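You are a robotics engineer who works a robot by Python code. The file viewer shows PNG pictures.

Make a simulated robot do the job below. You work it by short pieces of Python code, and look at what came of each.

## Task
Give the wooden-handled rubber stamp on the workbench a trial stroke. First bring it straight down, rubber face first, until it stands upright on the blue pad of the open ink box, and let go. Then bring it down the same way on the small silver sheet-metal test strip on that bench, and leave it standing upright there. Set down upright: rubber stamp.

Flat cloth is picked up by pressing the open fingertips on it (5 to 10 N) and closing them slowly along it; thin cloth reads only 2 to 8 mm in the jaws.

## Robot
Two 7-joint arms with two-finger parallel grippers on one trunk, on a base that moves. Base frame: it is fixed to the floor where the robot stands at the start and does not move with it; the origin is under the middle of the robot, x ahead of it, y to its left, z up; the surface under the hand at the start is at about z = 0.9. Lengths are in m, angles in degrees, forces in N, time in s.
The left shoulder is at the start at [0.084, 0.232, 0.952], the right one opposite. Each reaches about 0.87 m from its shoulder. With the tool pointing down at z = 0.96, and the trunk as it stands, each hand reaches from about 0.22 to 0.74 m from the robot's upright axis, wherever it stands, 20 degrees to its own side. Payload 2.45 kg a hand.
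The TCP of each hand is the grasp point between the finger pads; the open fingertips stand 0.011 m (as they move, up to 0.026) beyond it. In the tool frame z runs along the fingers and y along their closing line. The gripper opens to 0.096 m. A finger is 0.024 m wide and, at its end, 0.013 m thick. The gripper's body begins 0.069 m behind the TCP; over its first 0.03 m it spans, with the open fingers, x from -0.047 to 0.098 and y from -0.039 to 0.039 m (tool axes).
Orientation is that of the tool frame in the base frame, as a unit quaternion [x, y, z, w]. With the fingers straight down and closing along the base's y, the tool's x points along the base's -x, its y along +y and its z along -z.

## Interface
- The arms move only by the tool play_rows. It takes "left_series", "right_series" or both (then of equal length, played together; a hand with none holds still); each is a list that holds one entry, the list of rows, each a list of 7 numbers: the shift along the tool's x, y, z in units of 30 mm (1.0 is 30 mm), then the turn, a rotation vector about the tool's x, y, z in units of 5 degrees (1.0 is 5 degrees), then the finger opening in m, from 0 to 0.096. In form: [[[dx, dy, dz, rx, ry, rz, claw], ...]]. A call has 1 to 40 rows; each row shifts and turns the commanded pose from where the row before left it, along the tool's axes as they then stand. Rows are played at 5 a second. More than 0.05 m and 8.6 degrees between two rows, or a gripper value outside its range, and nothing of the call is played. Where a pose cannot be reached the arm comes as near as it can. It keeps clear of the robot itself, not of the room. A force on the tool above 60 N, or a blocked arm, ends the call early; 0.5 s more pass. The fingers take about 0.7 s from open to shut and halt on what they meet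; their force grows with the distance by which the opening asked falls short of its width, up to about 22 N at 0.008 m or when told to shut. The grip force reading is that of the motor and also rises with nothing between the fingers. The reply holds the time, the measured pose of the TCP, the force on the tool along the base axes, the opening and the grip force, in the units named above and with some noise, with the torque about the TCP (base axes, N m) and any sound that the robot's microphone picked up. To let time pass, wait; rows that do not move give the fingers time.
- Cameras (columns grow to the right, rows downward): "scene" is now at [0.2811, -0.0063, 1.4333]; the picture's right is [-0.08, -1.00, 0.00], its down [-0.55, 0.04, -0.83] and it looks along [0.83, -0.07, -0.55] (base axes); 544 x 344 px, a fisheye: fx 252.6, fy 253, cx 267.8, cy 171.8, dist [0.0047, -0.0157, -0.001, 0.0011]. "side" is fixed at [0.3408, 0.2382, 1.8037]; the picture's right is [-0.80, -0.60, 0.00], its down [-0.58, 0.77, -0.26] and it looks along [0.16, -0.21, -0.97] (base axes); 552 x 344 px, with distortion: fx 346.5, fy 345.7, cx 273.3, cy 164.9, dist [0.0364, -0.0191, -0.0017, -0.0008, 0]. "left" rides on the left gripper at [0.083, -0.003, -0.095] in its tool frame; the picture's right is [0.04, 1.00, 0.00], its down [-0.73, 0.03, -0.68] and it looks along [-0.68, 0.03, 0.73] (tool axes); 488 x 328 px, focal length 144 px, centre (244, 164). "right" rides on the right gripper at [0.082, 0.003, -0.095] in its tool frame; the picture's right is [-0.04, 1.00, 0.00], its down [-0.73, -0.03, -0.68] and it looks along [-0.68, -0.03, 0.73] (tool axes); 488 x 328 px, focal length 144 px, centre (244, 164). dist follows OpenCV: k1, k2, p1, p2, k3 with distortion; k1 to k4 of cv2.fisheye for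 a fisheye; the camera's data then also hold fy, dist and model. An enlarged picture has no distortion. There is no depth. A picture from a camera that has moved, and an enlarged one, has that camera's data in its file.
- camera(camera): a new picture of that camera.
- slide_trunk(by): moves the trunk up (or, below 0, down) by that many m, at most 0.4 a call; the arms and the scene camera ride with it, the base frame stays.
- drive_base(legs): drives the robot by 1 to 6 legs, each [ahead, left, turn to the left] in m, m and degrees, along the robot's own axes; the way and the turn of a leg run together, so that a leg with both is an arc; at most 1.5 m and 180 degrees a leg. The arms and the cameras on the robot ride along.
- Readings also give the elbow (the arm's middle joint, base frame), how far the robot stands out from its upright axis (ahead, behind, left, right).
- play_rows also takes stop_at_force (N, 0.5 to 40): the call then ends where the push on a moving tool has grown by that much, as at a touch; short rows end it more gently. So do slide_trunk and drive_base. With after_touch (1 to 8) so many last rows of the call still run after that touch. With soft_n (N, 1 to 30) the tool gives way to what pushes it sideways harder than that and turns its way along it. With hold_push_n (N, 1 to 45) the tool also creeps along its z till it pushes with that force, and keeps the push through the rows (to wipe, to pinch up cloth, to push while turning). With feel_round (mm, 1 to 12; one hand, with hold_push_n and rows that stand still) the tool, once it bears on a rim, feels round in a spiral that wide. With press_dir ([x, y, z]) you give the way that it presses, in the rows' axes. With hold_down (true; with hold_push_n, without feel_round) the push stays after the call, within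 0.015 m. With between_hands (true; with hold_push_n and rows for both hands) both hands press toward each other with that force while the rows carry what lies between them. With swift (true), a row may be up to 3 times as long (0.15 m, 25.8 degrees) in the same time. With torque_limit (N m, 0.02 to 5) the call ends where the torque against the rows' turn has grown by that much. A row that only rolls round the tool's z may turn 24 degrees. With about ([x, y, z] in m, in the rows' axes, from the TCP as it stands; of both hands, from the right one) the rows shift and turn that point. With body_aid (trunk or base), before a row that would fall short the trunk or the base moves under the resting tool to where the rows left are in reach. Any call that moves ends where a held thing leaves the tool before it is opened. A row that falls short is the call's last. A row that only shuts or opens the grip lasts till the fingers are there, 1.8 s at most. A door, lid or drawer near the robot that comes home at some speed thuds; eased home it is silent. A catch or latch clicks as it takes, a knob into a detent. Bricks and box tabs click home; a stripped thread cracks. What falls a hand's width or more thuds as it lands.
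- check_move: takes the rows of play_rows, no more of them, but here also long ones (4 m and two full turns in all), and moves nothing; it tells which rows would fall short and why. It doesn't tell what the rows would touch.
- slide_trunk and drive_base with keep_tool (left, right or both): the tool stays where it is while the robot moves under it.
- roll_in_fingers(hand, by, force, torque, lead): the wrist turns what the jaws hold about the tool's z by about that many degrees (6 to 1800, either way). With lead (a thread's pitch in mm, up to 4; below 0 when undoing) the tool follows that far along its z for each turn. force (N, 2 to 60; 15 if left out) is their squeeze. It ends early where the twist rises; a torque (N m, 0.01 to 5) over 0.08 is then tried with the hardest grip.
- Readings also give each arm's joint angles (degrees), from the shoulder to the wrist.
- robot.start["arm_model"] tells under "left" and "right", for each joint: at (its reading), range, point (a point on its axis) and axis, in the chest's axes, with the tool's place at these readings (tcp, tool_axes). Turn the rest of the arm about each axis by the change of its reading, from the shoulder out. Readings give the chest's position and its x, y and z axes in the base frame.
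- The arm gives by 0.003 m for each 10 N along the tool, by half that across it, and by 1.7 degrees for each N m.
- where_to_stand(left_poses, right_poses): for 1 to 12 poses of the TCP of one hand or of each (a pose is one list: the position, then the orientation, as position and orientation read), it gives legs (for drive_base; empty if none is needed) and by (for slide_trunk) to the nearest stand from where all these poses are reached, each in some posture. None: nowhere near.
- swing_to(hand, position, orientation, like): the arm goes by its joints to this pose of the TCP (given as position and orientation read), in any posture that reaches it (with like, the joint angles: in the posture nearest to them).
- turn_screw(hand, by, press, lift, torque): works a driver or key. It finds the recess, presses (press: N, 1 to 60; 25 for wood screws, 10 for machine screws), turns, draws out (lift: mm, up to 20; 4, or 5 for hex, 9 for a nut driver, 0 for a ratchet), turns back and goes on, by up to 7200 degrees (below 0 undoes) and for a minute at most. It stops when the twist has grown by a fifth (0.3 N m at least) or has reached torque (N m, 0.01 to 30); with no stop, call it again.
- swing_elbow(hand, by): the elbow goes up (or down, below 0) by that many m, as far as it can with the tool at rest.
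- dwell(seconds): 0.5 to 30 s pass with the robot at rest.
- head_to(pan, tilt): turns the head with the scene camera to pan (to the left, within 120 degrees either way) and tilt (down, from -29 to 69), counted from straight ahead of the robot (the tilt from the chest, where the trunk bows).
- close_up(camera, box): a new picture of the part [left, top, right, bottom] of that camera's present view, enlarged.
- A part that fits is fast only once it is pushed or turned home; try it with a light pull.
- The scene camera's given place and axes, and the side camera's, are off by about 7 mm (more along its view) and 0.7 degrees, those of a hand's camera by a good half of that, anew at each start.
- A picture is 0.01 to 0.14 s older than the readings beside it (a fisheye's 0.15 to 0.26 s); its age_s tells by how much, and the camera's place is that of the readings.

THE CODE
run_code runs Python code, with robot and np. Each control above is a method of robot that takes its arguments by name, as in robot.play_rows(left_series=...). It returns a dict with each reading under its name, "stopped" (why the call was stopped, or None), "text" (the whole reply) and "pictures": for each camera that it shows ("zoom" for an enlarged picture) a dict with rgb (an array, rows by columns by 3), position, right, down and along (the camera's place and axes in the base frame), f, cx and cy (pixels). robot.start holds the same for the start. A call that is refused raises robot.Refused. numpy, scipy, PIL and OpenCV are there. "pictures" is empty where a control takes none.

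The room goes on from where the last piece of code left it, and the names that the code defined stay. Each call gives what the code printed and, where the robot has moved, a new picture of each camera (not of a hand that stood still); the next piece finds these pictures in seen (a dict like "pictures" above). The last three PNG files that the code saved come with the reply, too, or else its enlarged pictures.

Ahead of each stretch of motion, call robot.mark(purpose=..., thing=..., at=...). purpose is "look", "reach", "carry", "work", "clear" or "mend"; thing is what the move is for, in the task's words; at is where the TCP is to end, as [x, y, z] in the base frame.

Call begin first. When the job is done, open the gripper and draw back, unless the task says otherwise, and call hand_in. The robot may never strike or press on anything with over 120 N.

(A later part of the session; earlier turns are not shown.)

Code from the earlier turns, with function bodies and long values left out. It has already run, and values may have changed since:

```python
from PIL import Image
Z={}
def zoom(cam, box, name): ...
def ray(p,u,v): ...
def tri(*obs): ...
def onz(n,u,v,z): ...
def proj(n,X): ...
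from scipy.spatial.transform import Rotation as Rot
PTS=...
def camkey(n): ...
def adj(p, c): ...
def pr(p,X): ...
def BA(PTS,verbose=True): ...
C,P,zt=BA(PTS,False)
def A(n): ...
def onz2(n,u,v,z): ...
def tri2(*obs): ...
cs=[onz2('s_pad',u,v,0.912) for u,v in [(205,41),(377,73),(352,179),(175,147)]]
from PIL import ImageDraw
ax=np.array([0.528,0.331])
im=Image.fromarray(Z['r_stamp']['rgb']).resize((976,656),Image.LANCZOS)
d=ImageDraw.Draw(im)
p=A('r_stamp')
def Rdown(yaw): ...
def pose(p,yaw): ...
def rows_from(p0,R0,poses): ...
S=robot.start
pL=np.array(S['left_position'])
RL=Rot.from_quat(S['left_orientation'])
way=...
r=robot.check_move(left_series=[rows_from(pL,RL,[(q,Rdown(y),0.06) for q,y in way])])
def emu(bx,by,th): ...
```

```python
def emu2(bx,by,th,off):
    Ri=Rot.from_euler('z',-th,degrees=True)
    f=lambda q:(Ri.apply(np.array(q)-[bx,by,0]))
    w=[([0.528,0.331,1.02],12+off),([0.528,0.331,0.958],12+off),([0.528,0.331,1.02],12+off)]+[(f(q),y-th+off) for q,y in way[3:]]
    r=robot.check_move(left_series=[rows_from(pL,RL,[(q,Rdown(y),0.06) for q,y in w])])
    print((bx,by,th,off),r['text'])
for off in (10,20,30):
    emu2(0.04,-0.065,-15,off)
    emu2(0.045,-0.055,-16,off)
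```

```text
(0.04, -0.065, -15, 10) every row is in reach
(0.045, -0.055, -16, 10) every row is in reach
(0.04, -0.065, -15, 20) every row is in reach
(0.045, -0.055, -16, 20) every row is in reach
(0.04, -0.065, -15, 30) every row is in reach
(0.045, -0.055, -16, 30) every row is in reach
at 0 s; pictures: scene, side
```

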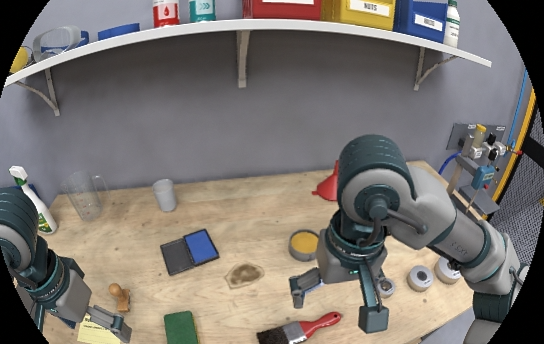

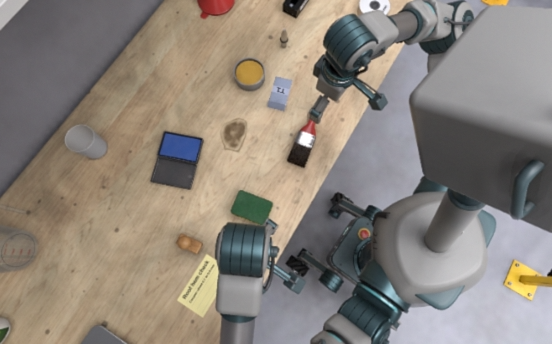

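```python
from scipy.spatial.transform import Slerp
last=robot.start
def cur():
    return np.array(last['left_position']),Rot.from_quat(last['left_orientation'])
def bez(ctrl,t):
    c=[np.array(x,float) for x in ctrl]
    while len(c)>1: c=[a*(1-t)+b*t for a,b in zip(c[:-1],c[1:])]
    return c[0]
def path(ctrl,R0,R1,g0,g1,n,rspan=(0,1)):
    ts=np.linspace(0,1,400); pts=np.array([bez(ctrl,t) for t in ts])
    L=np.concatenate([[0],np.cumsum(np.linalg.norm(np.diff(pts,axis=0),axis=1))]); L/=L[-1]
    sl=Slerp([0,1],Rot.concatenate([R0,R1])); out=[]
    for i in range(1,n+1):
        u=i/n; s=0.5-0.5*np.cos(np.pi*u)
        q=np.array([np.interp(s,L,pts[:,k]) for k in range(3)])
        a=np.clip((s-rspan[0])/(rspan[1]-rspan[0]),0,1)
        out.append((q,sl(a),g0+(g1-g0)*min(1,u*1.5)))
    return out
def show(r):
    print('stopped',r['stopped']); print('\n'.join(l for l in r['text'].split('\n') if not l.startswith('right_')))
p0,R0=cur()
tgt=np.array([0.528,0.331,1.008])
poses=path([p0,[0.51,0.322,1.08],tgt],R0,Rdown(24),0.096,0.062,9)
rows=rows_from(p0,R0,poses)
print(robot.check_move(left_series=[rows])['text'])
robot.mark(purpose='reach',thing='rubber stamp',at=[0.528,0.331,0.958])
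last=robot.play_rows(left_series=[rows]); show(last)
zoom('left',[190,90,300,200],'l_pre')
```

```text
every row is in reach
stopped None
t: 3.1
left_position: [0.5258, 0.3279, 1.011]
left_orientation: [-0.21, 0.978, 0.001, 0.0]
left_force: [0.3, 0.2, -0.2]
left_ft_torque: [-0.03, 0.03, 0.02]
left_grip_width: 0.0618
left_gripper_force: 0.1
left_joint angles: [154.5, 50.3, -112.1, 87.2, -62.3, 106.1, -120.6]
left_elbow: [0.2556, 0.4782, 1.121]
left joints allow a turn about the tool's z of: [50.0, -300.0]
trunk travel left (down, up): [-0.125, 0.442]
robot x, y, heading: [0.0004, 0.0005, -0.1]
stands out: [0.578, 0.275, 0.557, 0.434]
chest position: [0.0705, 0.0017, 0.9565]
chest axes: [[0.949, -0.0004, -0.3152], [0.0, 1.0, -0.0012], [0.3152, 0.0012, 0.949]]
head pan, tilt: [-4.6, 33.1]
l_pre (328, 488, 3) {'position': array([0.4521, 0.2908, 1.1044]), 'right': array([-0.4491,  0.8936,  0.0016]), 'down': array([0.6576, 0.3293, 0.6776]), 'along': array([ 0.605 ,  0.3053, -0.7354]), 'f': 429.8, 'cx': 241.0, 'cy': 220.7, 'age_s': 0.024}
at 3 s; pictures: scene, left, side, l_pre.png
```

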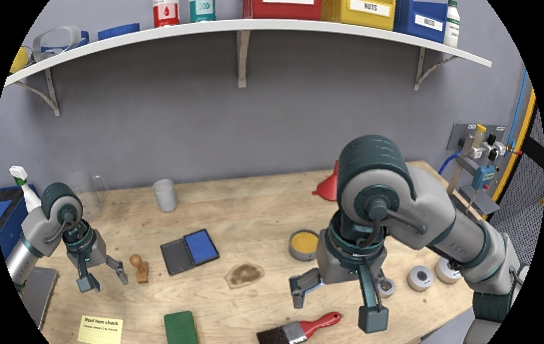

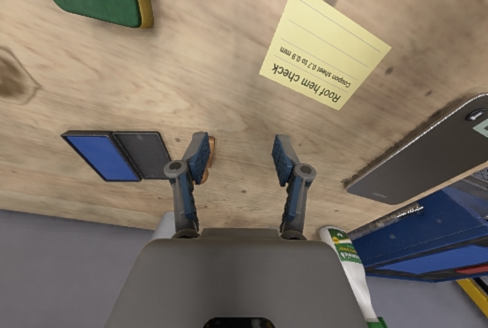

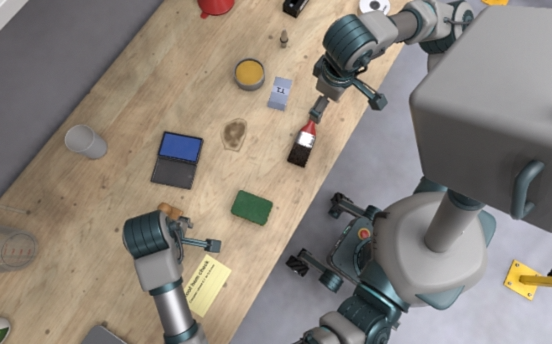

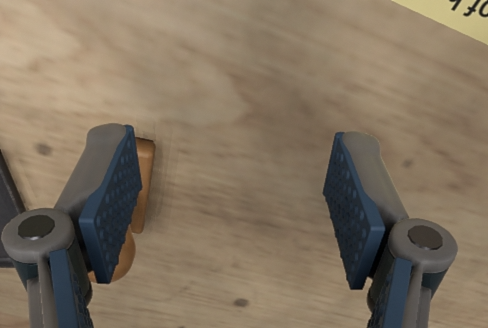

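```python
zoom('side',[140,185,200,240],'s_stamp2')
zoom('scene',[112,240,167,295],'c_stamp2')
zoom('right',[385,115,458,170],'r_stamp2')
```

```text
s_stamp2 (347, 552, 3) {'position': array([0.3408, 0.2382, 1.8037]), 'right': array([-0.8024, -0.5968,  0.    ]), 'down': array([-0.576 ,  0.7744, -0.2618]), 'along': array([ 0.1563, -0.2101, -0.9651]), 'f': 2186.0, 'cx': 924.5, 'cy': -127.3, 'age_s': 0.048}
c_stamp2 (544, 544, 3) {'position': array([ 0.2813, -0.0059,  1.4337]), 'right': array([-0.0794, -0.9968,  0.0016]), 'down': array([-0.5495,  0.0424, -0.8344]), 'along': array([ 0.8317, -0.0672, -0.5511]), 'f': 1525.7, 'cx': 1204.6, 'cy': -426.7, 'age_s': 0.18}
r_stamp2 (328, 488, 3) {'position': array([ 0.356 , -0.1028,  1.2013]), 'right': array([ 0.0398,  0.9992, -0.0018]), 'down': array([ 0.7345, -0.028 ,  0.678 ]), 'along': array([ 0.6774, -0.0283, -0.735 ]), 'f': 859.7, 'cx': -814.5, 'cy': 292.2, 'age_s': 0.048}
at 3 s; pictures: s_stamp2.png, c_stamp2.png, r_stamp2.png
```

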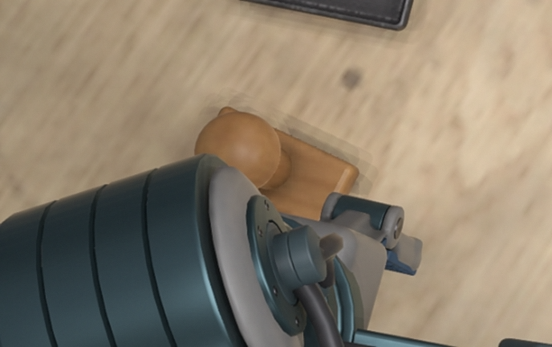

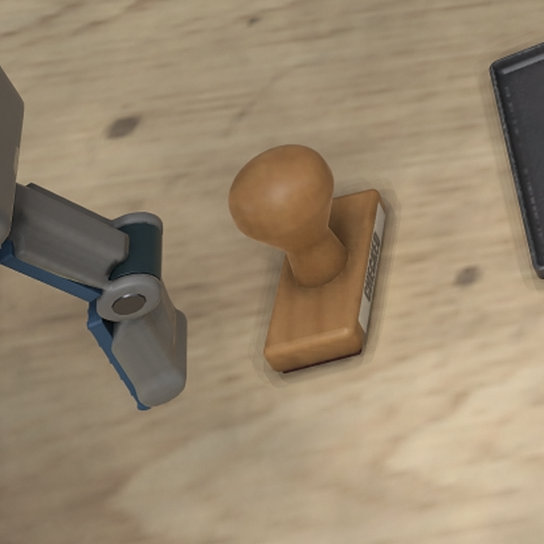

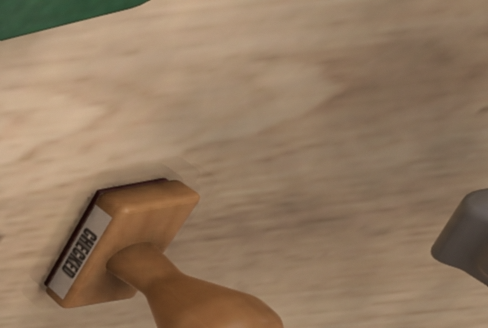

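```python
print('knob',tri2(('s_stamp2',238,152),('c_stamp2',282,194)))
print('rubber corner',tri2(('c_stamp2',361,352),('r_stamp2',98,190)))
a=onz2('r_stamp2',98,190,0.8998); b=onz2('r_stamp2',44,285,0.8998); c=onz2('r_stamp2',166,178,0.8998)
print(a,b,c,np.degrees(np.arctan2(*(b-a)[1::-1])),np.linalg.norm(b-a),np.linalg.norm(c-a),(b+c)/2)
a0=onz2('r_stamp',230,90,0.8998); b0=onz2('r_stamp',144,214,0.8998); c0=onz2('r_stamp',308,76,0.8998)
print(a0,b0,c0,np.degrees(np.arctan2(*(b0-a0)[1::-1])),np.linalg.norm(b0-a0),np.linalg.norm(c0-a0),(b0+c0)/2)
a=onz2('s_stamp2',358,170,0.916);b=onz2('s_stamp2',224,105,0.916);print(a,b,np.degrees(np.arctan2(*(b-a)[1::-1])))
print('k2 in l_pre',pr(A('l_pre'),P['k2']),'seen 44,149')
zoom('left',[240,0,400,120],'l_paper2')
for k in ('pa1','pa2','pa3'): print(k,pr(A('l_paper2'),P[k]))
zoom('left',[50,115,180,195],'l_pad2')
for k in ('p1','p2','p3','p4'): print(k,pr(A('l_pad2'),P[k]))
```

```text
knob (array([0.6196, 0.3001, 0.9599]), [0.0002, 0.0002])
rubber corner (array([0.595 , 0.2825, 0.8989]), [0.0004, 0.0004])
[0.59378707 0.28126419 0.8998    ] [0.64987049 0.29331738 0.8998    ] [0.58855193 0.30603268 0.8998    ] 12.12924808824134 0.057364008989517636 0.025315697738227543 [0.61921121 0.29967503 0.8998    ]
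[0.50244177 0.31288524 0.8998    ] [0.55864426 0.32444207 0.8998    ] [0.49799762 0.33824957 0.8998    ] 11.619677494509071 0.057378396990342265 0.025750723206771804 [0.52832094 0.33134582 0.8998    ]
[0.59059919 0.27963787 0.916     ] [0.65172456 0.29214144 0.916     ] 11.560714763658941
k2 in l_pre [ 44.18022    149.96325567] seen 44,149
l_paper2 (328, 488, 3) {'position': array([0.4521, 0.2908, 1.1044]), 'right': array([-0.4491,  0.8936,  0.0016]), 'down': array([0.6576, 0.3293, 0.6776]), 'along': array([ 0.605 ,  0.3053, -0.7354]), 'f': 394.0, 'cx': 36.3, 'cy': 448.3, 'age_s': 0.024}
pa1 [ 79.81096438 202.51476783]
pa2 [297.36954493 304.14566604]
pa3 [443.64815089 132.32060377]
l_pad2 (328, 488, 3) {'position': array([0.4521, 0.2908, 1.1044]), 'right': array([-0.4491,  0.8936,  0.0016]), 'down': array([0.6576, 0.3293, 0.6776]), 'along': array([ 0.605 ,  0.3053, -0.7354]), 'f': 541.1, 'cx': 728.2, 'cy': 197.8, 'age_s': 0.024}
p1 [206.97149796 263.13982863]
p2 [35.94034468 89.80126778]
p3 [210.49979661  91.67665688]
p4 [338.07995476 264.90179133]
at 3 s; pictures: l_paper2.png, l_pad2.png
```

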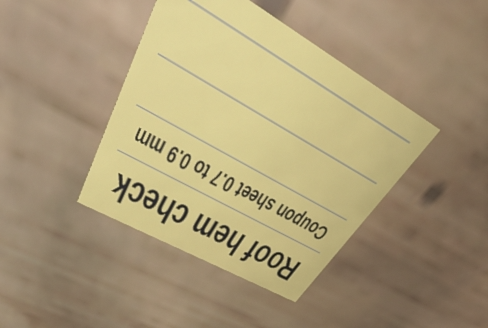

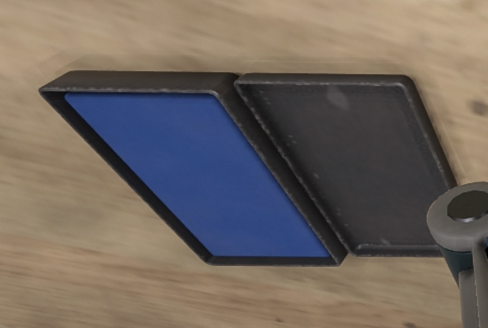

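```python
p0,R0=cur()
ST=np.array([0.6193,0.2998])
tgt=np.array([*ST,1.004])
poses=path([p0,[0.60,0.306,1.016],tgt],R0,Rdown(24),0.062,0.062,6)
rows=rows_from(p0,R0,poses)
print(robot.check_move(left_series=[rows])['text'])
robot.mark(purpose='reach',thing='rubber stamp',at=[*map(float,ST),0.958])
last=robot.play_rows(left_series=[rows]); show(last)
zoom('left',[190,90,300,200],'l_pre2')
p=A('l_pre2'); print('knob expected',pr(p,[*ST,0.96]))
```

```text
every row is in reach
stopped None
t: 4.7
left_position: [0.6209, 0.2997, 1.0037]
left_orientation: [-0.207, 0.978, -0.001, -0.001]
left_force: [-0.4, -0.4, -0.1]
left_ft_torque: [0.01, -0.03, 0.01]
left_grip_width: 0.0618
left_gripper_force: 0.0
left_joint angles: [144.7, 35.0, -111.5, 63.0, -64.0, 104.1, -130.7]
left_elbow: [0.3293, 0.409, 1.1243]
left joints allow a turn about the tool's z of: [40.0, -310.0]
trunk travel left (down, up): [-0.125, 0.442]
robot x, y, heading: [0.0004, 0.0005, -0.1]
stands out: [0.672, 0.275, 0.483, 0.435]
chest position: [0.0706, 0.0002, 0.9584]
chest axes: [[0.9499, -0.0002, -0.3126], [0.0, 1.0, -0.0007], [0.3126, 0.0007, 0.9499]]
head pan, tilt: [-4.6, 33.1]
l_pre2 (328, 488, 3) {'position': array([0.5486, 0.2646, 1.0981]), 'right': array([-4.402e-01,  8.979e-01,  2.000e-04]), 'down': array([0.6606, 0.3238, 0.6773]), 'along': array([ 0.6081,  0.2982, -0.7358]), 'f': 429.8, 'cx': 241.0, 'cy': 220.7, 'age_s': 0.03}
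knob expected [242.93794746 121.39054302]
at 5 s; pictures: scene, left, side, l_pre2.png
```

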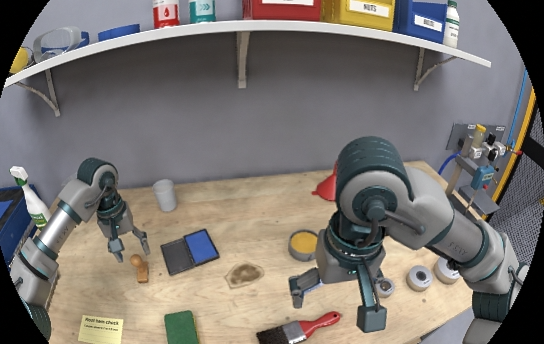

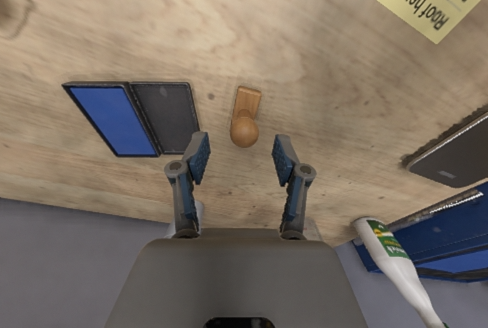

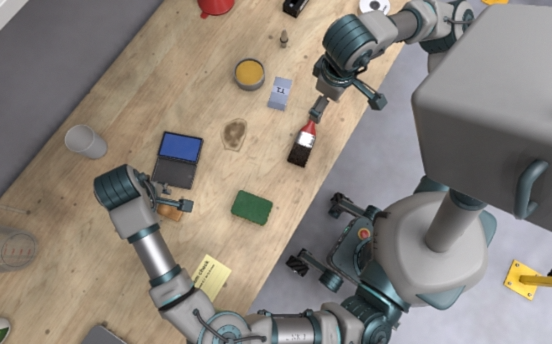

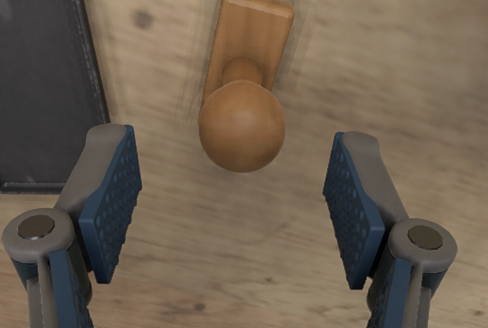

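```python
r=robot.camera(camera='left'); print(r.get('left_position'),r.get('left_orientation'))
if r.get('left_position') is not None: last=r
print('knob from hand camera',onz2('l_pre2',242,126,0.96))
p0,R0=cur()
tgt=np.array([0.620,0.3001,0.958])
poses=path([p0,tgt],R0,Rdown(24),0.062,0.05,5)
poses+=[(tgt,Rdown(24),0.036),(tgt,Rdown(24),0.0),(tgt,Rdown(24),0.0)]
last=robot.play_rows(left_series=[rows_from(p0,R0,poses)]); show(last)
zoom('left',[190,100,300,210],'l_grip')
zoom('scene',[105,225,175,295],'c_grip')
```

```text
None None
knob from hand camera [0.621215   0.30055447 0.96      ]
stopped None
t: 7.1
left_position: [0.6196, 0.3034, 0.958]
left_orientation: [-0.208, 0.978, 0.0, 0.001]
left_force: [-0.2, 0.6, 1.6]
left_mean force: [0.07, 0.31, 1.18]
left_ft_torque: [0.06, 0.01, -0.03]
left_grip_width: 0.0299
left_gripper_force: 22.2
left_joint angles: [141.9, 38.7, -111.8, 70.0, -66.1, 99.2, -127.6]
left_elbow: [0.3294, 0.4262, 1.106]
left joints allow a turn about the tool's z of: [40.0, -310.0]
trunk travel left (down, up): [-0.125, 0.442]
robot x, y, heading: [0.0004, 0.0005, -0.1]
stands out: [0.671, 0.275, 0.502, 0.435]
chest position: [0.0701, 0.0003, 0.9585]
chest axes: [[0.9501, -0.0002, -0.312], [0.0, 1.0, -0.0008], [0.312, 0.0008, 0.9501]]
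head pan, tilt: [-4.6, 33.1]
l_grip (328, 488, 3) {'position': array([0.5462, 0.2661, 1.0525]), 'right': array([-4.454e-01,  8.954e-01, -7.000e-04]), 'down': array([0.6556, 0.3266, 0.6809]), 'along': array([ 0.6098,  0.3028, -0.7324]), 'f': 429.8, 'cx': 241.0, 'cy': 190.8, 'age_s': 0.036}
c_grip (544, 544, 3) {'position': array([ 0.2794, -0.0065,  1.4359]), 'right': array([-0.0794, -0.9968,  0.0012]), 'down': array([-0.5496,  0.0428, -0.8343]), 'along': array([ 0.8316, -0.067 , -0.5513]), 'f': 1212.4, 'cx': 1017.8, 'cy': -248.5, 'age_s': 0.193}
at 7 s; pictures: scene, left, side, l_grip.png, c_grip.png
```

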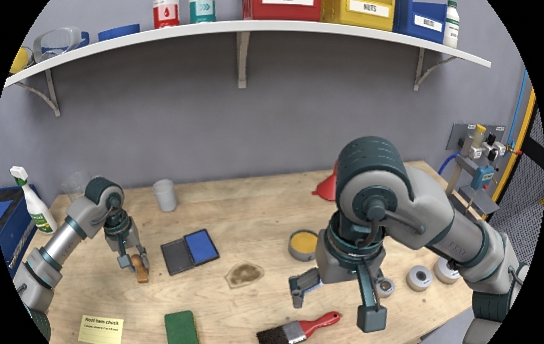

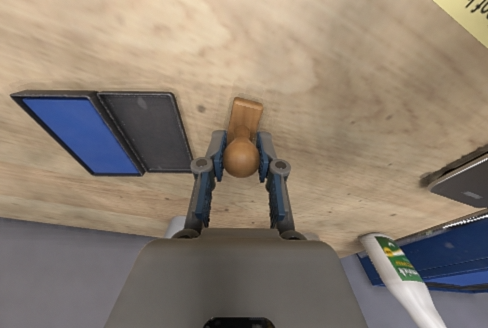

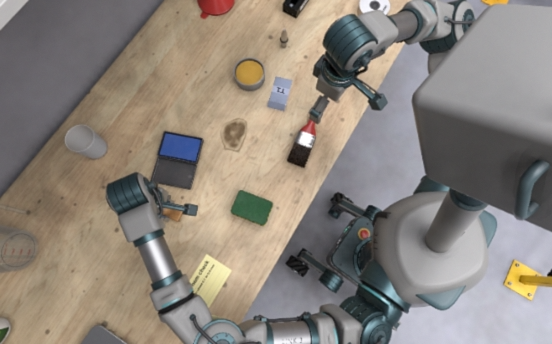

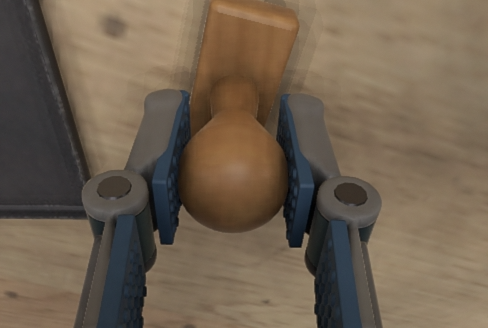

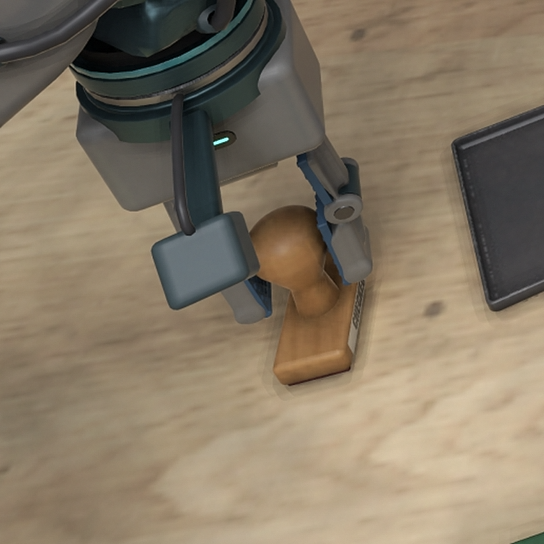

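```python
pg,Rg=cur()
a=onz2('c_grip',350,368,0.8998); c=onz2('c_grip',288,385,0.8998)
a2=onz2('c_stamp2',361,352,0.8998); c2=onz2('c_stamp2',282,372,0.8998)
print(a,c,a2,c2)
print('knob',onz2('l_grip',233,180,0.96), tri2(('l_grip',233,180),('c_grip',289,246)))
e=[onz2('l_grip',u,v,0.915) for u,v in [(207,15),(192,85),(298,28),(281,92)]]
print(np.round(e,4),np.degrees(np.arctan2(*(e[1]-e[0])[1::-1])),np.degrees(np.arctan2(*(e[3]-e[2])[1::-1])))
def emu3(bx,by,th,ystrip):
    Ri=Rot.from_euler('z',-th,degrees=True)
    f=lambda q:(Ri.apply(np.array(q)-[bx,by,0]))
    w=[([pg[0],pg[1],1.008],38-th),(f([0.712,0.151,0.97]),38-th),(f([0.712,0.151,1.02]),38-th),(f([0.66,0,1.02]),(38+ystrip)/2-th),(f([0.602,-0.15,1.01]),ystrip-th),(f([0.602,-0.15,0.958]),ystrip-th),(f([0.602,-0.15,1.07]),ystrip-th)]
    r=robot.check_move(left_series=[rows_from(pg,Rg,[(q,Rdown(y),0.0) for q,y in w])])
    print((bx,by,th,ystrip),(Ri.inv().apply(pg)+[bx,by,0]).round(3),f([0.602,-0.15,0]).round(3),r['text'])
for ys in (-56,124):
    emu3(0.043,-0.022,-12,ys); emu3(0.04,-0.01,-14,ys); emu3(0.04,-0.03,-13,ys)
```

```text
[0.59528939 0.2820257  0.8998    ] [0.58932374 0.30696064 0.8998    ] [0.5949552  0.28205162 0.8998    ] [0.58957349 0.30739165 0.8998    ]
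knob [0.62075675 0.30047532 0.96      ] (array([0.6208, 0.3006, 0.9582]), [0.0011, 0.0011])
[[0.5982 0.2799 0.915 ]
 [0.623  0.2849 0.915 ]
 [0.589  0.3076 0.915 ]
 [0.6115 0.3143 0.915 ]] 11.386387504418824 16.714832720507662
(0.043, -0.022, -12, -56) [0.712 0.146 0.958] [ 0.573 -0.009  0.   ] every row is in reach
(0.04, -0.01, -14, -56) [0.715 0.134 0.958] [0.579 0.    0.   ] every row is in reach
(0.04, -0.03, -13, -56) [0.712 0.126 0.958] [0.575 0.009 0.   ] every row is in reach
(0.043, -0.022, -12, 124) [0.712 0.146 0.958] [ 0.573 -0.009  0.   ] every row is in reach
(0.04, -0.01, -14, 124) [0.715 0.134 0.958] [0.579 0.    0.   ] every row is in reach
(0.04, -0.03, -13, 124) [0.712 0.126 0.958] [0.575 0.009 0.   ] every row is in reach
at 7 s; pictures: scene, side
```

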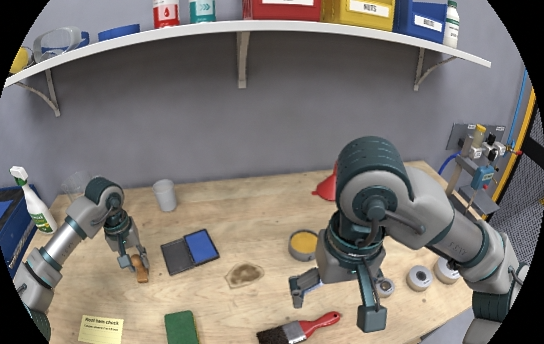

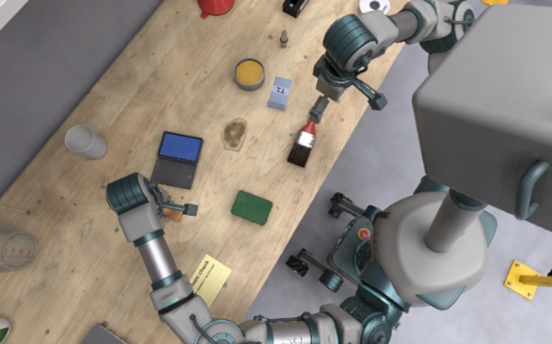

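```python
robot.mark(purpose='carry',thing='rubber stamp',at=[0.712,0.153,0.971])
p0,R0=cur()
poses=path([p0,p0+[0,0,0.052]],R0,Rdown(50),0,0,7,rspan=(0.12,1))
last=robot.play_rows(left_series=[rows_from(p0,R0,poses)])
print(last['stopped'],last['left_position'],last['left_grip_width'],last['left_force'])
if last['stopped'] is None and last['left_grip_width']>0.026:
    th=-12.5; p1=np.array(last['left_position'])
    b=np.array([0.712,0.153,0])-Rot.from_euler('z',th,degrees=True).apply([p1[0],p1[1],0])
    leg=Rot.from_euler('z',-th/2,degrees=True).apply(b)
    print('leg',leg)
    last=robot.drive_base(legs=[[float(leg[0]),float(leg[1]),th]]); show(last)
    zoom('left',[170,70,320,200],'l_over')
    zoom('side',[140,110,240,200],'s_over')
```

```text
None [0.6192, 0.3017, 1.0113] 0.0299 [0.3, -0.4, -0.5]
leg [ 0.04274666 -0.00289259  0.        ]
stopped None
t: 10.6
left_position: [0.7123, 0.1508, 1.0104]
left_orientation: [-0.32, 0.948, 0.0, 0.0]
left_force: [0.0, -0.2, -1.0]
left_ft_torque: [0.0, 0.01, 0.0]
left_grip_width: 0.0299
left_gripper_force: 21.8
left_joint angles: [146.6, 34.5, -113.7, 62.3, -62.5, 104.0, -105.4]
left_elbow: [0.446, 0.3131, 1.1308]
trunk travel left (down, up): [-0.126, 0.44]
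robot x, y, heading: [0.0448, -0.0063, -12.9]
stands out: [0.668, 0.295, 0.481, 0.435]
chest position: [0.1104, -0.0228, 0.9579]
chest axes: [[0.9263, -0.2084, -0.314], [0.2192, 0.9757, -0.0009], [0.3065, -0.068, 0.9494]]
head pan, tilt: [-4.6, 33.1]
l_over (328, 488, 3) {'position': array([0.6494, 0.0985, 1.1065]), 'right': array([-6.365e-01,  7.712e-01, -3.000e-04]), 'down': array([0.5665, 0.4678, 0.6785]), 'along': array([ 0.5234,  0.4317, -0.7346]), 'f': 363.7, 'cx': 241.5, 'cy': 237.2, 'age_s': 0.038}
s_over (347, 552, 3) {'position': array([0.3408, 0.2382, 1.8037]), 'right': array([-0.8024, -0.5968,  0.    ]), 'down': array([-0.576 ,  0.7744, -0.2618]), 'along': array([ 0.1563, -0.2101, -0.9651]), 'f': 1332.3, 'cx': 594.5, 'cy': 211.2, 'age_s': 0.029}
at 11 s; pictures: scene, right, left, side, l_over.png, s_over.png
```

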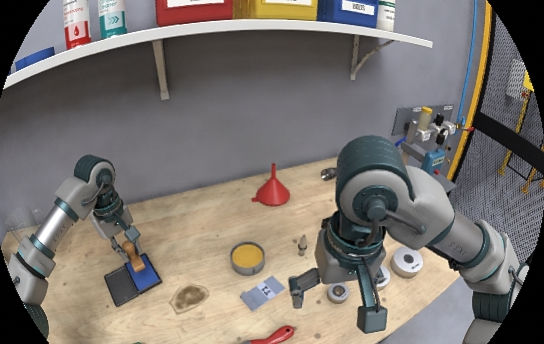

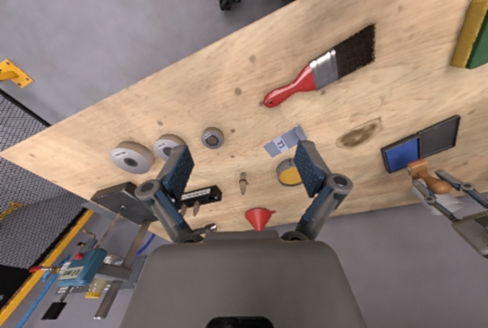

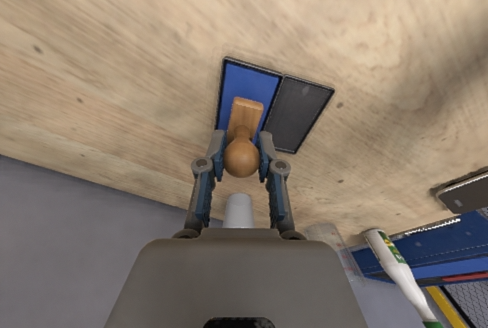

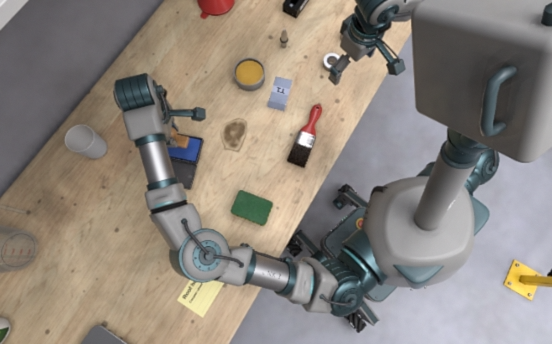

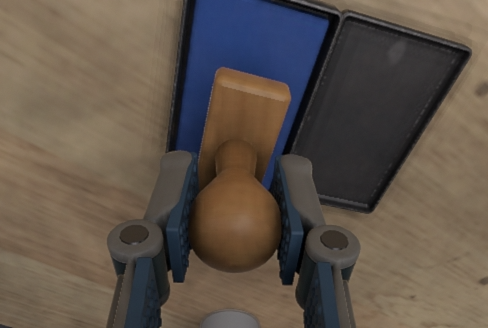

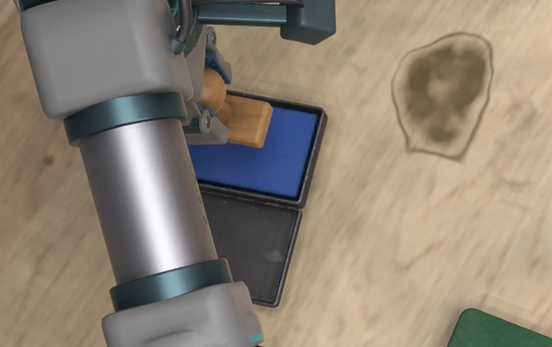

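```python
p1,R1=cur()
yaw=lambda R:np.degrees(np.arctan2(*(-R.apply([1,0,0]))[1::-1]))
print(yaw(R1), R1.apply([0,0,1]))
# stamp pose in the tool frame, from the moment of the grip
Sg=np.array([0.6200,0.3000,0.8998]); 
off=Rg.inv().apply(Sg-pg); Rs=Rg.inv()*Rot.from_euler('z',12,degrees=True)
def stamp_pts(p,R,dz=0):
    c=p+R.apply(off)+[0,0,dz]; Q=R*Rs
    return [c+Q.apply([sx*.0305,sy*.015,h]) for h in (0,0.015) for sx,sy in((1,1),(1,-1),(-1,-1),(-1,1))],c
def overlay(name,polys,scale=2):
    im=Image.fromarray(Z[name]['rgb']); im=im.resize((im.width*scale,im.height*scale),Image.LANCZOS); d=ImageDraw.Draw(im); p=A(name)
    for pts,col in polys:
        q=[tuple(scale*pr(p,x)) for x in pts]; d.line(q+q[:1],fill=col)
    im.save('ov_'+name+'.png')
sp,c=stamp_pts(p1,R1); print('face centre',c)
land,_=stamp_pts(p1,R1,0.912-c[2])
zoom('left',[195,45,345,165],'l_over2'); zoom('scene',[95,215,175,310],'c_over')
polys=[(sp[4:],(0,255,0)),(land[:4],(255,255,0)),([P[k] for k in('p1','p2','p3','p4')],(255,0,0))]
for n in ('l_over2','c_over','s_over'): overlay(n,polys)
```

```text
37.30450324479508 [ 0.  0. -1.]
face centre [0.71336569 0.14753328 0.95220075]
l_over2 (328, 488, 3) {'position': array([0.6494, 0.0985, 1.1065]), 'right': array([-6.365e-01,  7.712e-01, -3.000e-04]), 'down': array([0.5665, 0.4678, 0.6785]), 'along': array([ 0.5234,  0.4317, -0.7346]), 'f': 394.0, 'cx': 172.9, 'cy': 325.3, 'age_s': 0.038}
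c_over (544, 544, 3) {'position': array([ 0.315 , -0.0755,  1.4347]), 'right': array([-0.296 , -0.9552,  0.0013]), 'down': array([-0.5271,  0.1622, -0.8342]), 'along': array([ 0.7966, -0.2477, -0.5514]), 'f': 945.8, 'cx': 903.2, 'cy': -171.0, 'age_s': 0.195}
at 11 s; pictures: ov_l_over2.png, ov_c_over.png, ov_s_over.png
```

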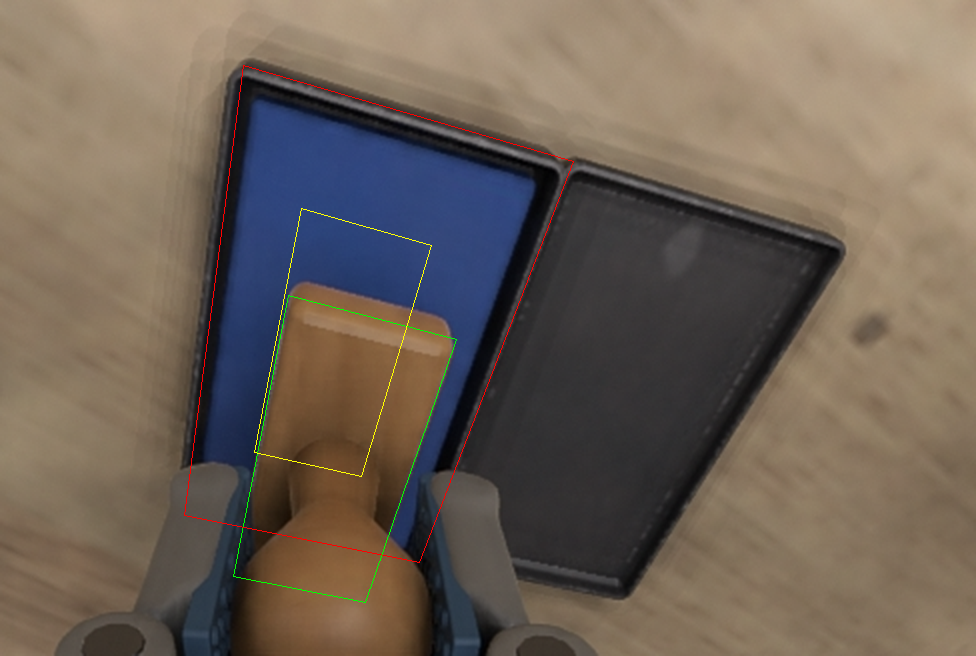

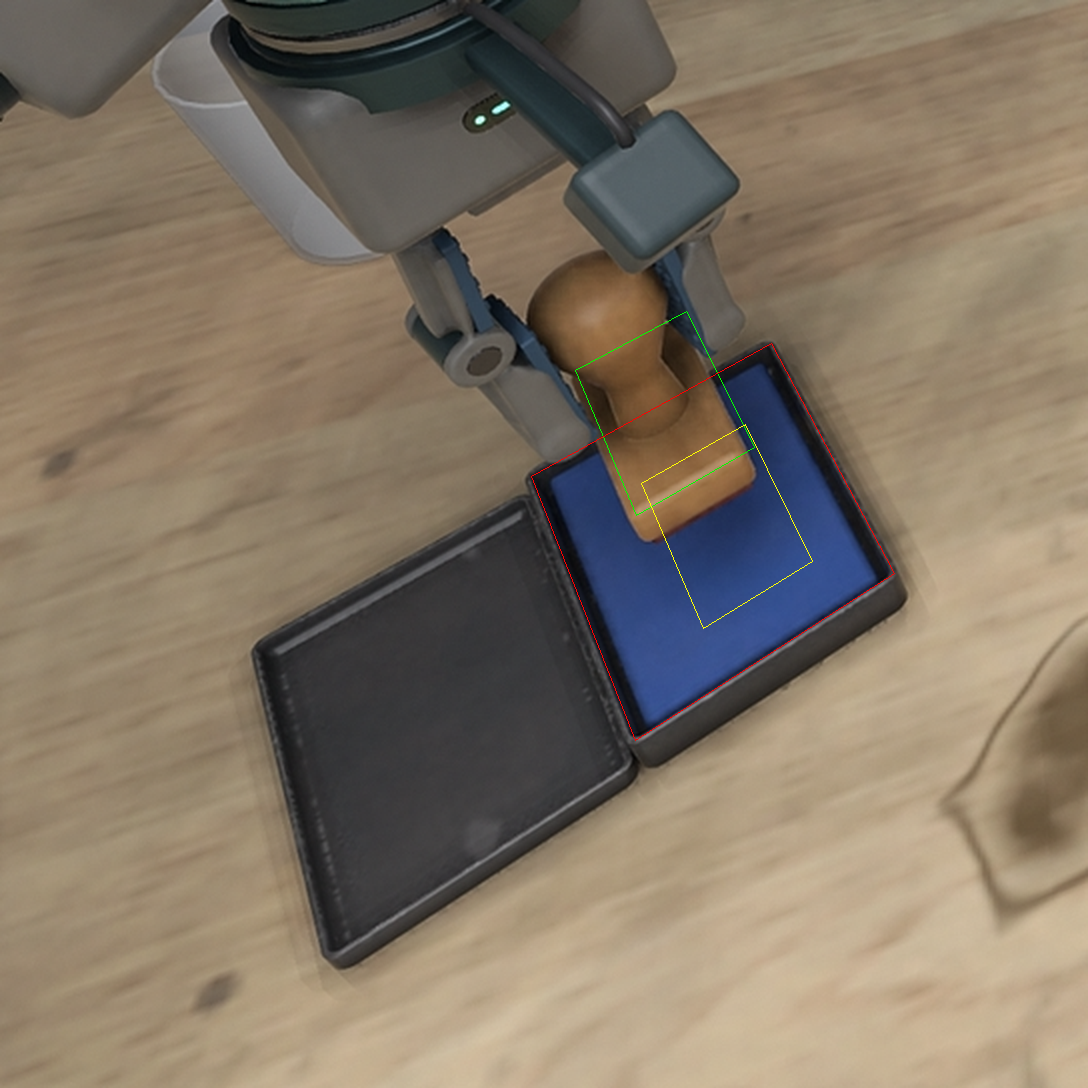

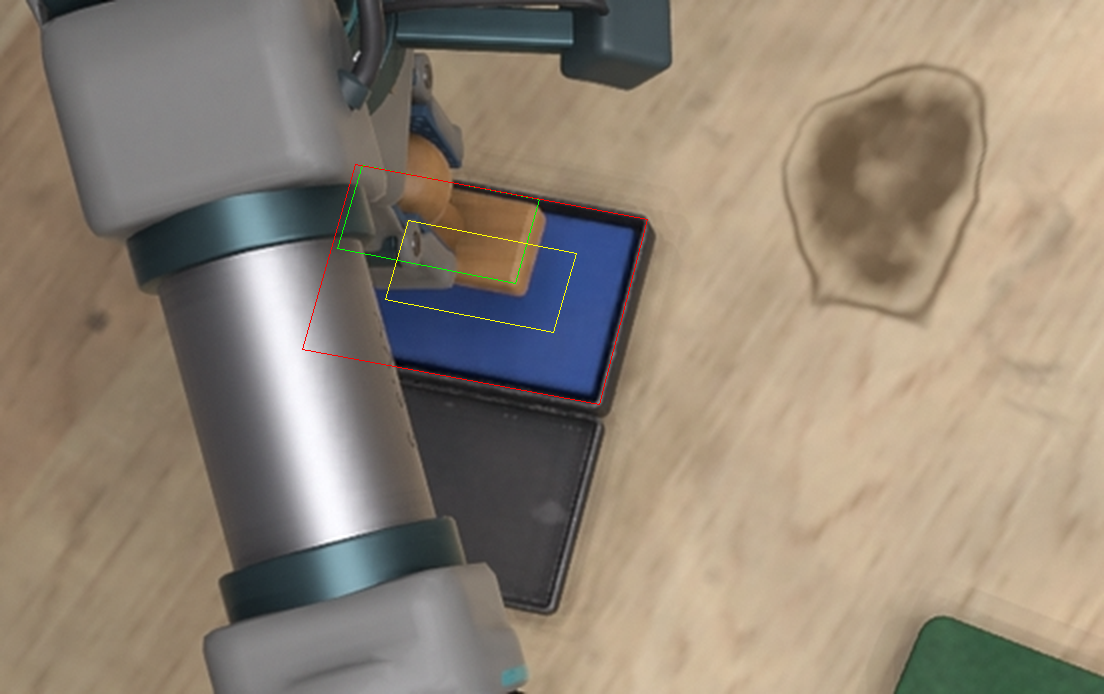

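```python
steps=[.003,.005,.005,.005,.005,.005,.004,.003]+[.0015]*9
rows=[[0,0,s/0.03,0,0,0,0.0] for s in steps]
last=robot.play_rows(left_series=[rows],stop_at_force=3); show(last)
zoom('left',[185,70,315,190],'l_on'); zoom('scene',[105,230,175,305],'c_on'); zoom('right',[370,110,470,200],'r_on')
```

```text
stopped stopped in row 12 (left hand): the force on the tool changed by as much as was asked; the commanded pose now lies on the row's line, as far along as the tool got
t: 13.5
left_position: [0.7132, 0.152, 0.9725]
left_orientation: [-0.32, 0.948, 0.0, 0.0]
left_force: [0.8, -0.7, 0.2]
left_ft_torque: [-0.01, 0.03, 0.01]
left_grip_width: 0.0299
left_gripper_force: 21.6
left_joint angles: [144.2, 37.4, -113.8, 68.2, -64.0, 99.9, -102.9]
left_elbow: [0.4531, 0.3297, 1.1161]
left joints allow a turn about the tool's z of: [70.0, -280.0]
trunk travel left (down, up): [-0.126, 0.44]
robot x, y, heading: [0.0447, -0.0063, -12.9]
stands out: [0.67, 0.295, 0.497, 0.435]
chest position: [0.1105, -0.0228, 0.9579]
chest axes: [[0.9263, -0.2082, -0.3141], [0.219, 0.9757, -0.0009], [0.3067, -0.068, 0.9494]]
head pan, tilt: [-4.6, 33.1]
stopped in row 12 (left hand): the force on the tool changed by as much as was asked; the commanded pose now lies on the row's line, as far along as the tool got
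l_on (328, 488, 3) {'position': array([0.6498, 0.0984, 1.067 ]), 'right': array([-0.6377,  0.7703,  0.0015]), 'down': array([0.5658, 0.467 , 0.6795]), 'along': array([ 0.5227,  0.4341, -0.7336]), 'f': 394.0, 'cx': 227.6, 'cy': 256.9, 'age_s': 0.031}
c_on (544, 544, 3) {'position': array([ 0.3151, -0.0753,  1.4346]), 'right': array([-0.2959, -0.9552,  0.0014]), 'down': array([-0.5272,  0.1621, -0.8342]), 'along': array([ 0.7966, -0.2475, -0.5515]), 'f': 1170.3, 'cx': 1002.5, 'cy': -281.6, 'age_s': 0.188}
r_on (328, 488, 3) {'position': array([ 0.3676, -0.1864,  1.2004]), 'right': array([ 0.2596,  0.9657, -0.005 ]), 'down': array([ 0.7113, -0.1877,  0.6775]), 'along': array([ 0.6533, -0.1793, -0.7355]), 'f': 525.4, 'cx': -397.4, 'cy': 196.8, 'age_s': 0.056}
at 14 s; pictures: scene, left, side, l_on.png, c_on.png, r_on.png
```

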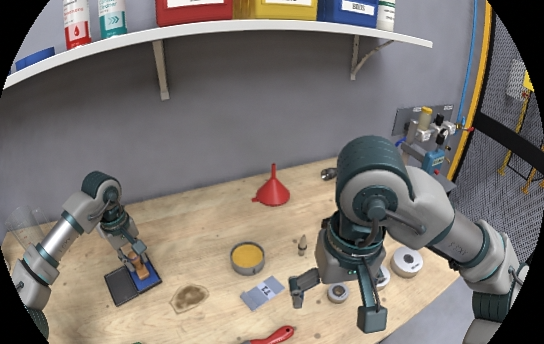

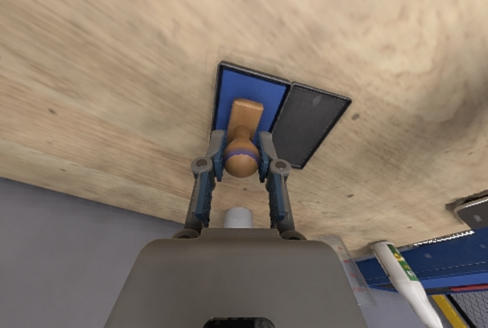

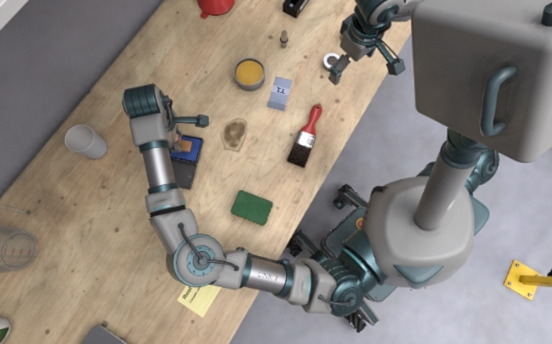

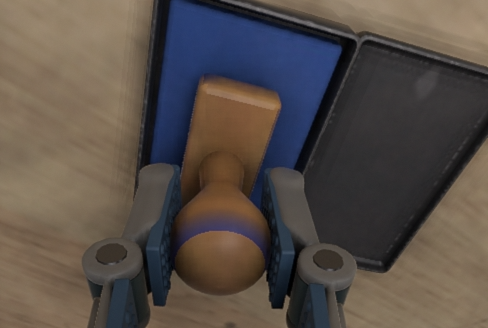

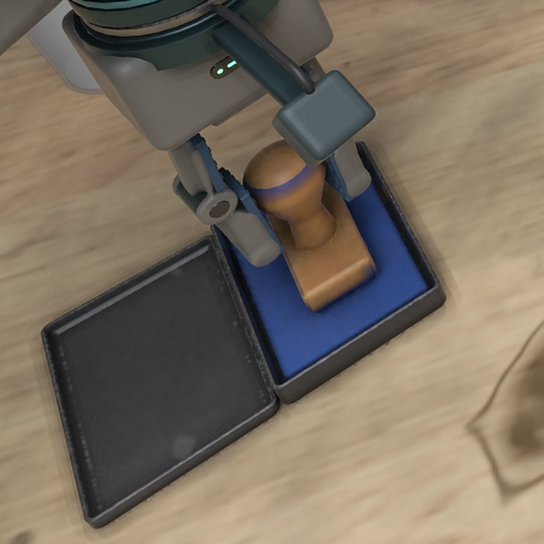

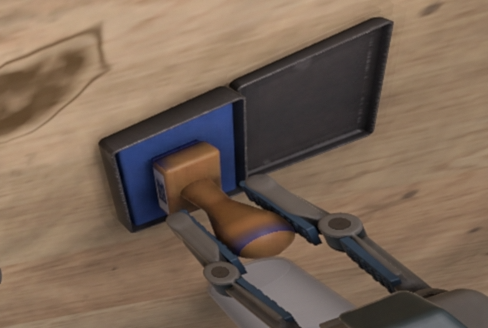

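```python
pp,Rp=cur()
robot.mark(purpose='clear',thing='rubber stamp',at=[float(x) for x in pp])
last=robot.play_rows(left_series=[[[0,0,0,0,0,0,g] for g in (0.04,0.072,0.072,0.072,0.072,0.072,0.072,0.072)]]); show(last)
zoom('left',[185,70,315,190],'l_free'); zoom('scene',[105,230,175,305],'c_free'); zoom('right',[370,110,470,200],'r_free')
```

```text
stopped None
t: 15.7
left_position: [0.7133, 0.1518, 0.9725]
left_orientation: [-0.32, 0.948, 0.0, -0.001]
left_force: [-0.2, -0.3, -0.1]
left_mean force: [0.02, -0.15, 0.01]
left_ft_torque: [0.01, -0.01, 0.05]
left_grip_width: 0.0715
left_gripper_force: 0.0
left_joint angles: [144.1, 37.3, -113.7, 68.0, -63.9, 100.0, -103.0]
left_elbow: [0.4502, 0.3268, 1.1153]
left joints allow a turn about the tool's z of: [70.0, -280.0]
trunk travel left (down, up): [-0.126, 0.44]
robot x, y, heading: [0.0447, -0.0063, -12.9]
stands out: [0.67, 0.295, 0.496, 0.435]
chest position: [0.1105, -0.0228, 0.9579]
chest axes: [[0.9263, -0.2082, -0.3141], [0.219, 0.9757, -0.0009], [0.3066, -0.068, 0.9494]]
head pan, tilt: [-4.6, 33.1]
l_free (328, 488, 3) {'position': array([0.6507, 0.0989, 1.067 ]), 'right': array([-6.370e-01,  7.708e-01,  3.000e-04]), 'down': array([0.568 , 0.4692, 0.6763]), 'along': array([ 0.5211,  0.4309, -0.7366]), 'f': 394.0, 'cx': 227.6, 'cy': 256.9, 'age_s': 0.039}
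c_free (544, 544, 3) {'position': array([ 0.3151, -0.0754,  1.4346]), 'right': array([-0.2959, -0.9552,  0.0014]), 'down': array([-0.5272,  0.1621, -0.8342]), 'along': array([ 0.7966, -0.2475, -0.5515]), 'f': 1170.3, 'cx': 1002.5, 'cy': -281.6, 'age_s': 0.196}
r_free (328, 488, 3) {'position': array([ 0.3676, -0.1864,  1.2004]), 'right': array([ 0.2595,  0.9658, -0.005 ]), 'down': array([ 0.7112, -0.1876,  0.6776]), 'along': array([ 0.6533, -0.1793, -0.7355]), 'f': 525.4, 'cx': -397.4, 'cy': 196.8, 'age_s': 0.029}
at 16 s; pictures: scene, left, side, l_free.png, c_free.png, r_free.png
```

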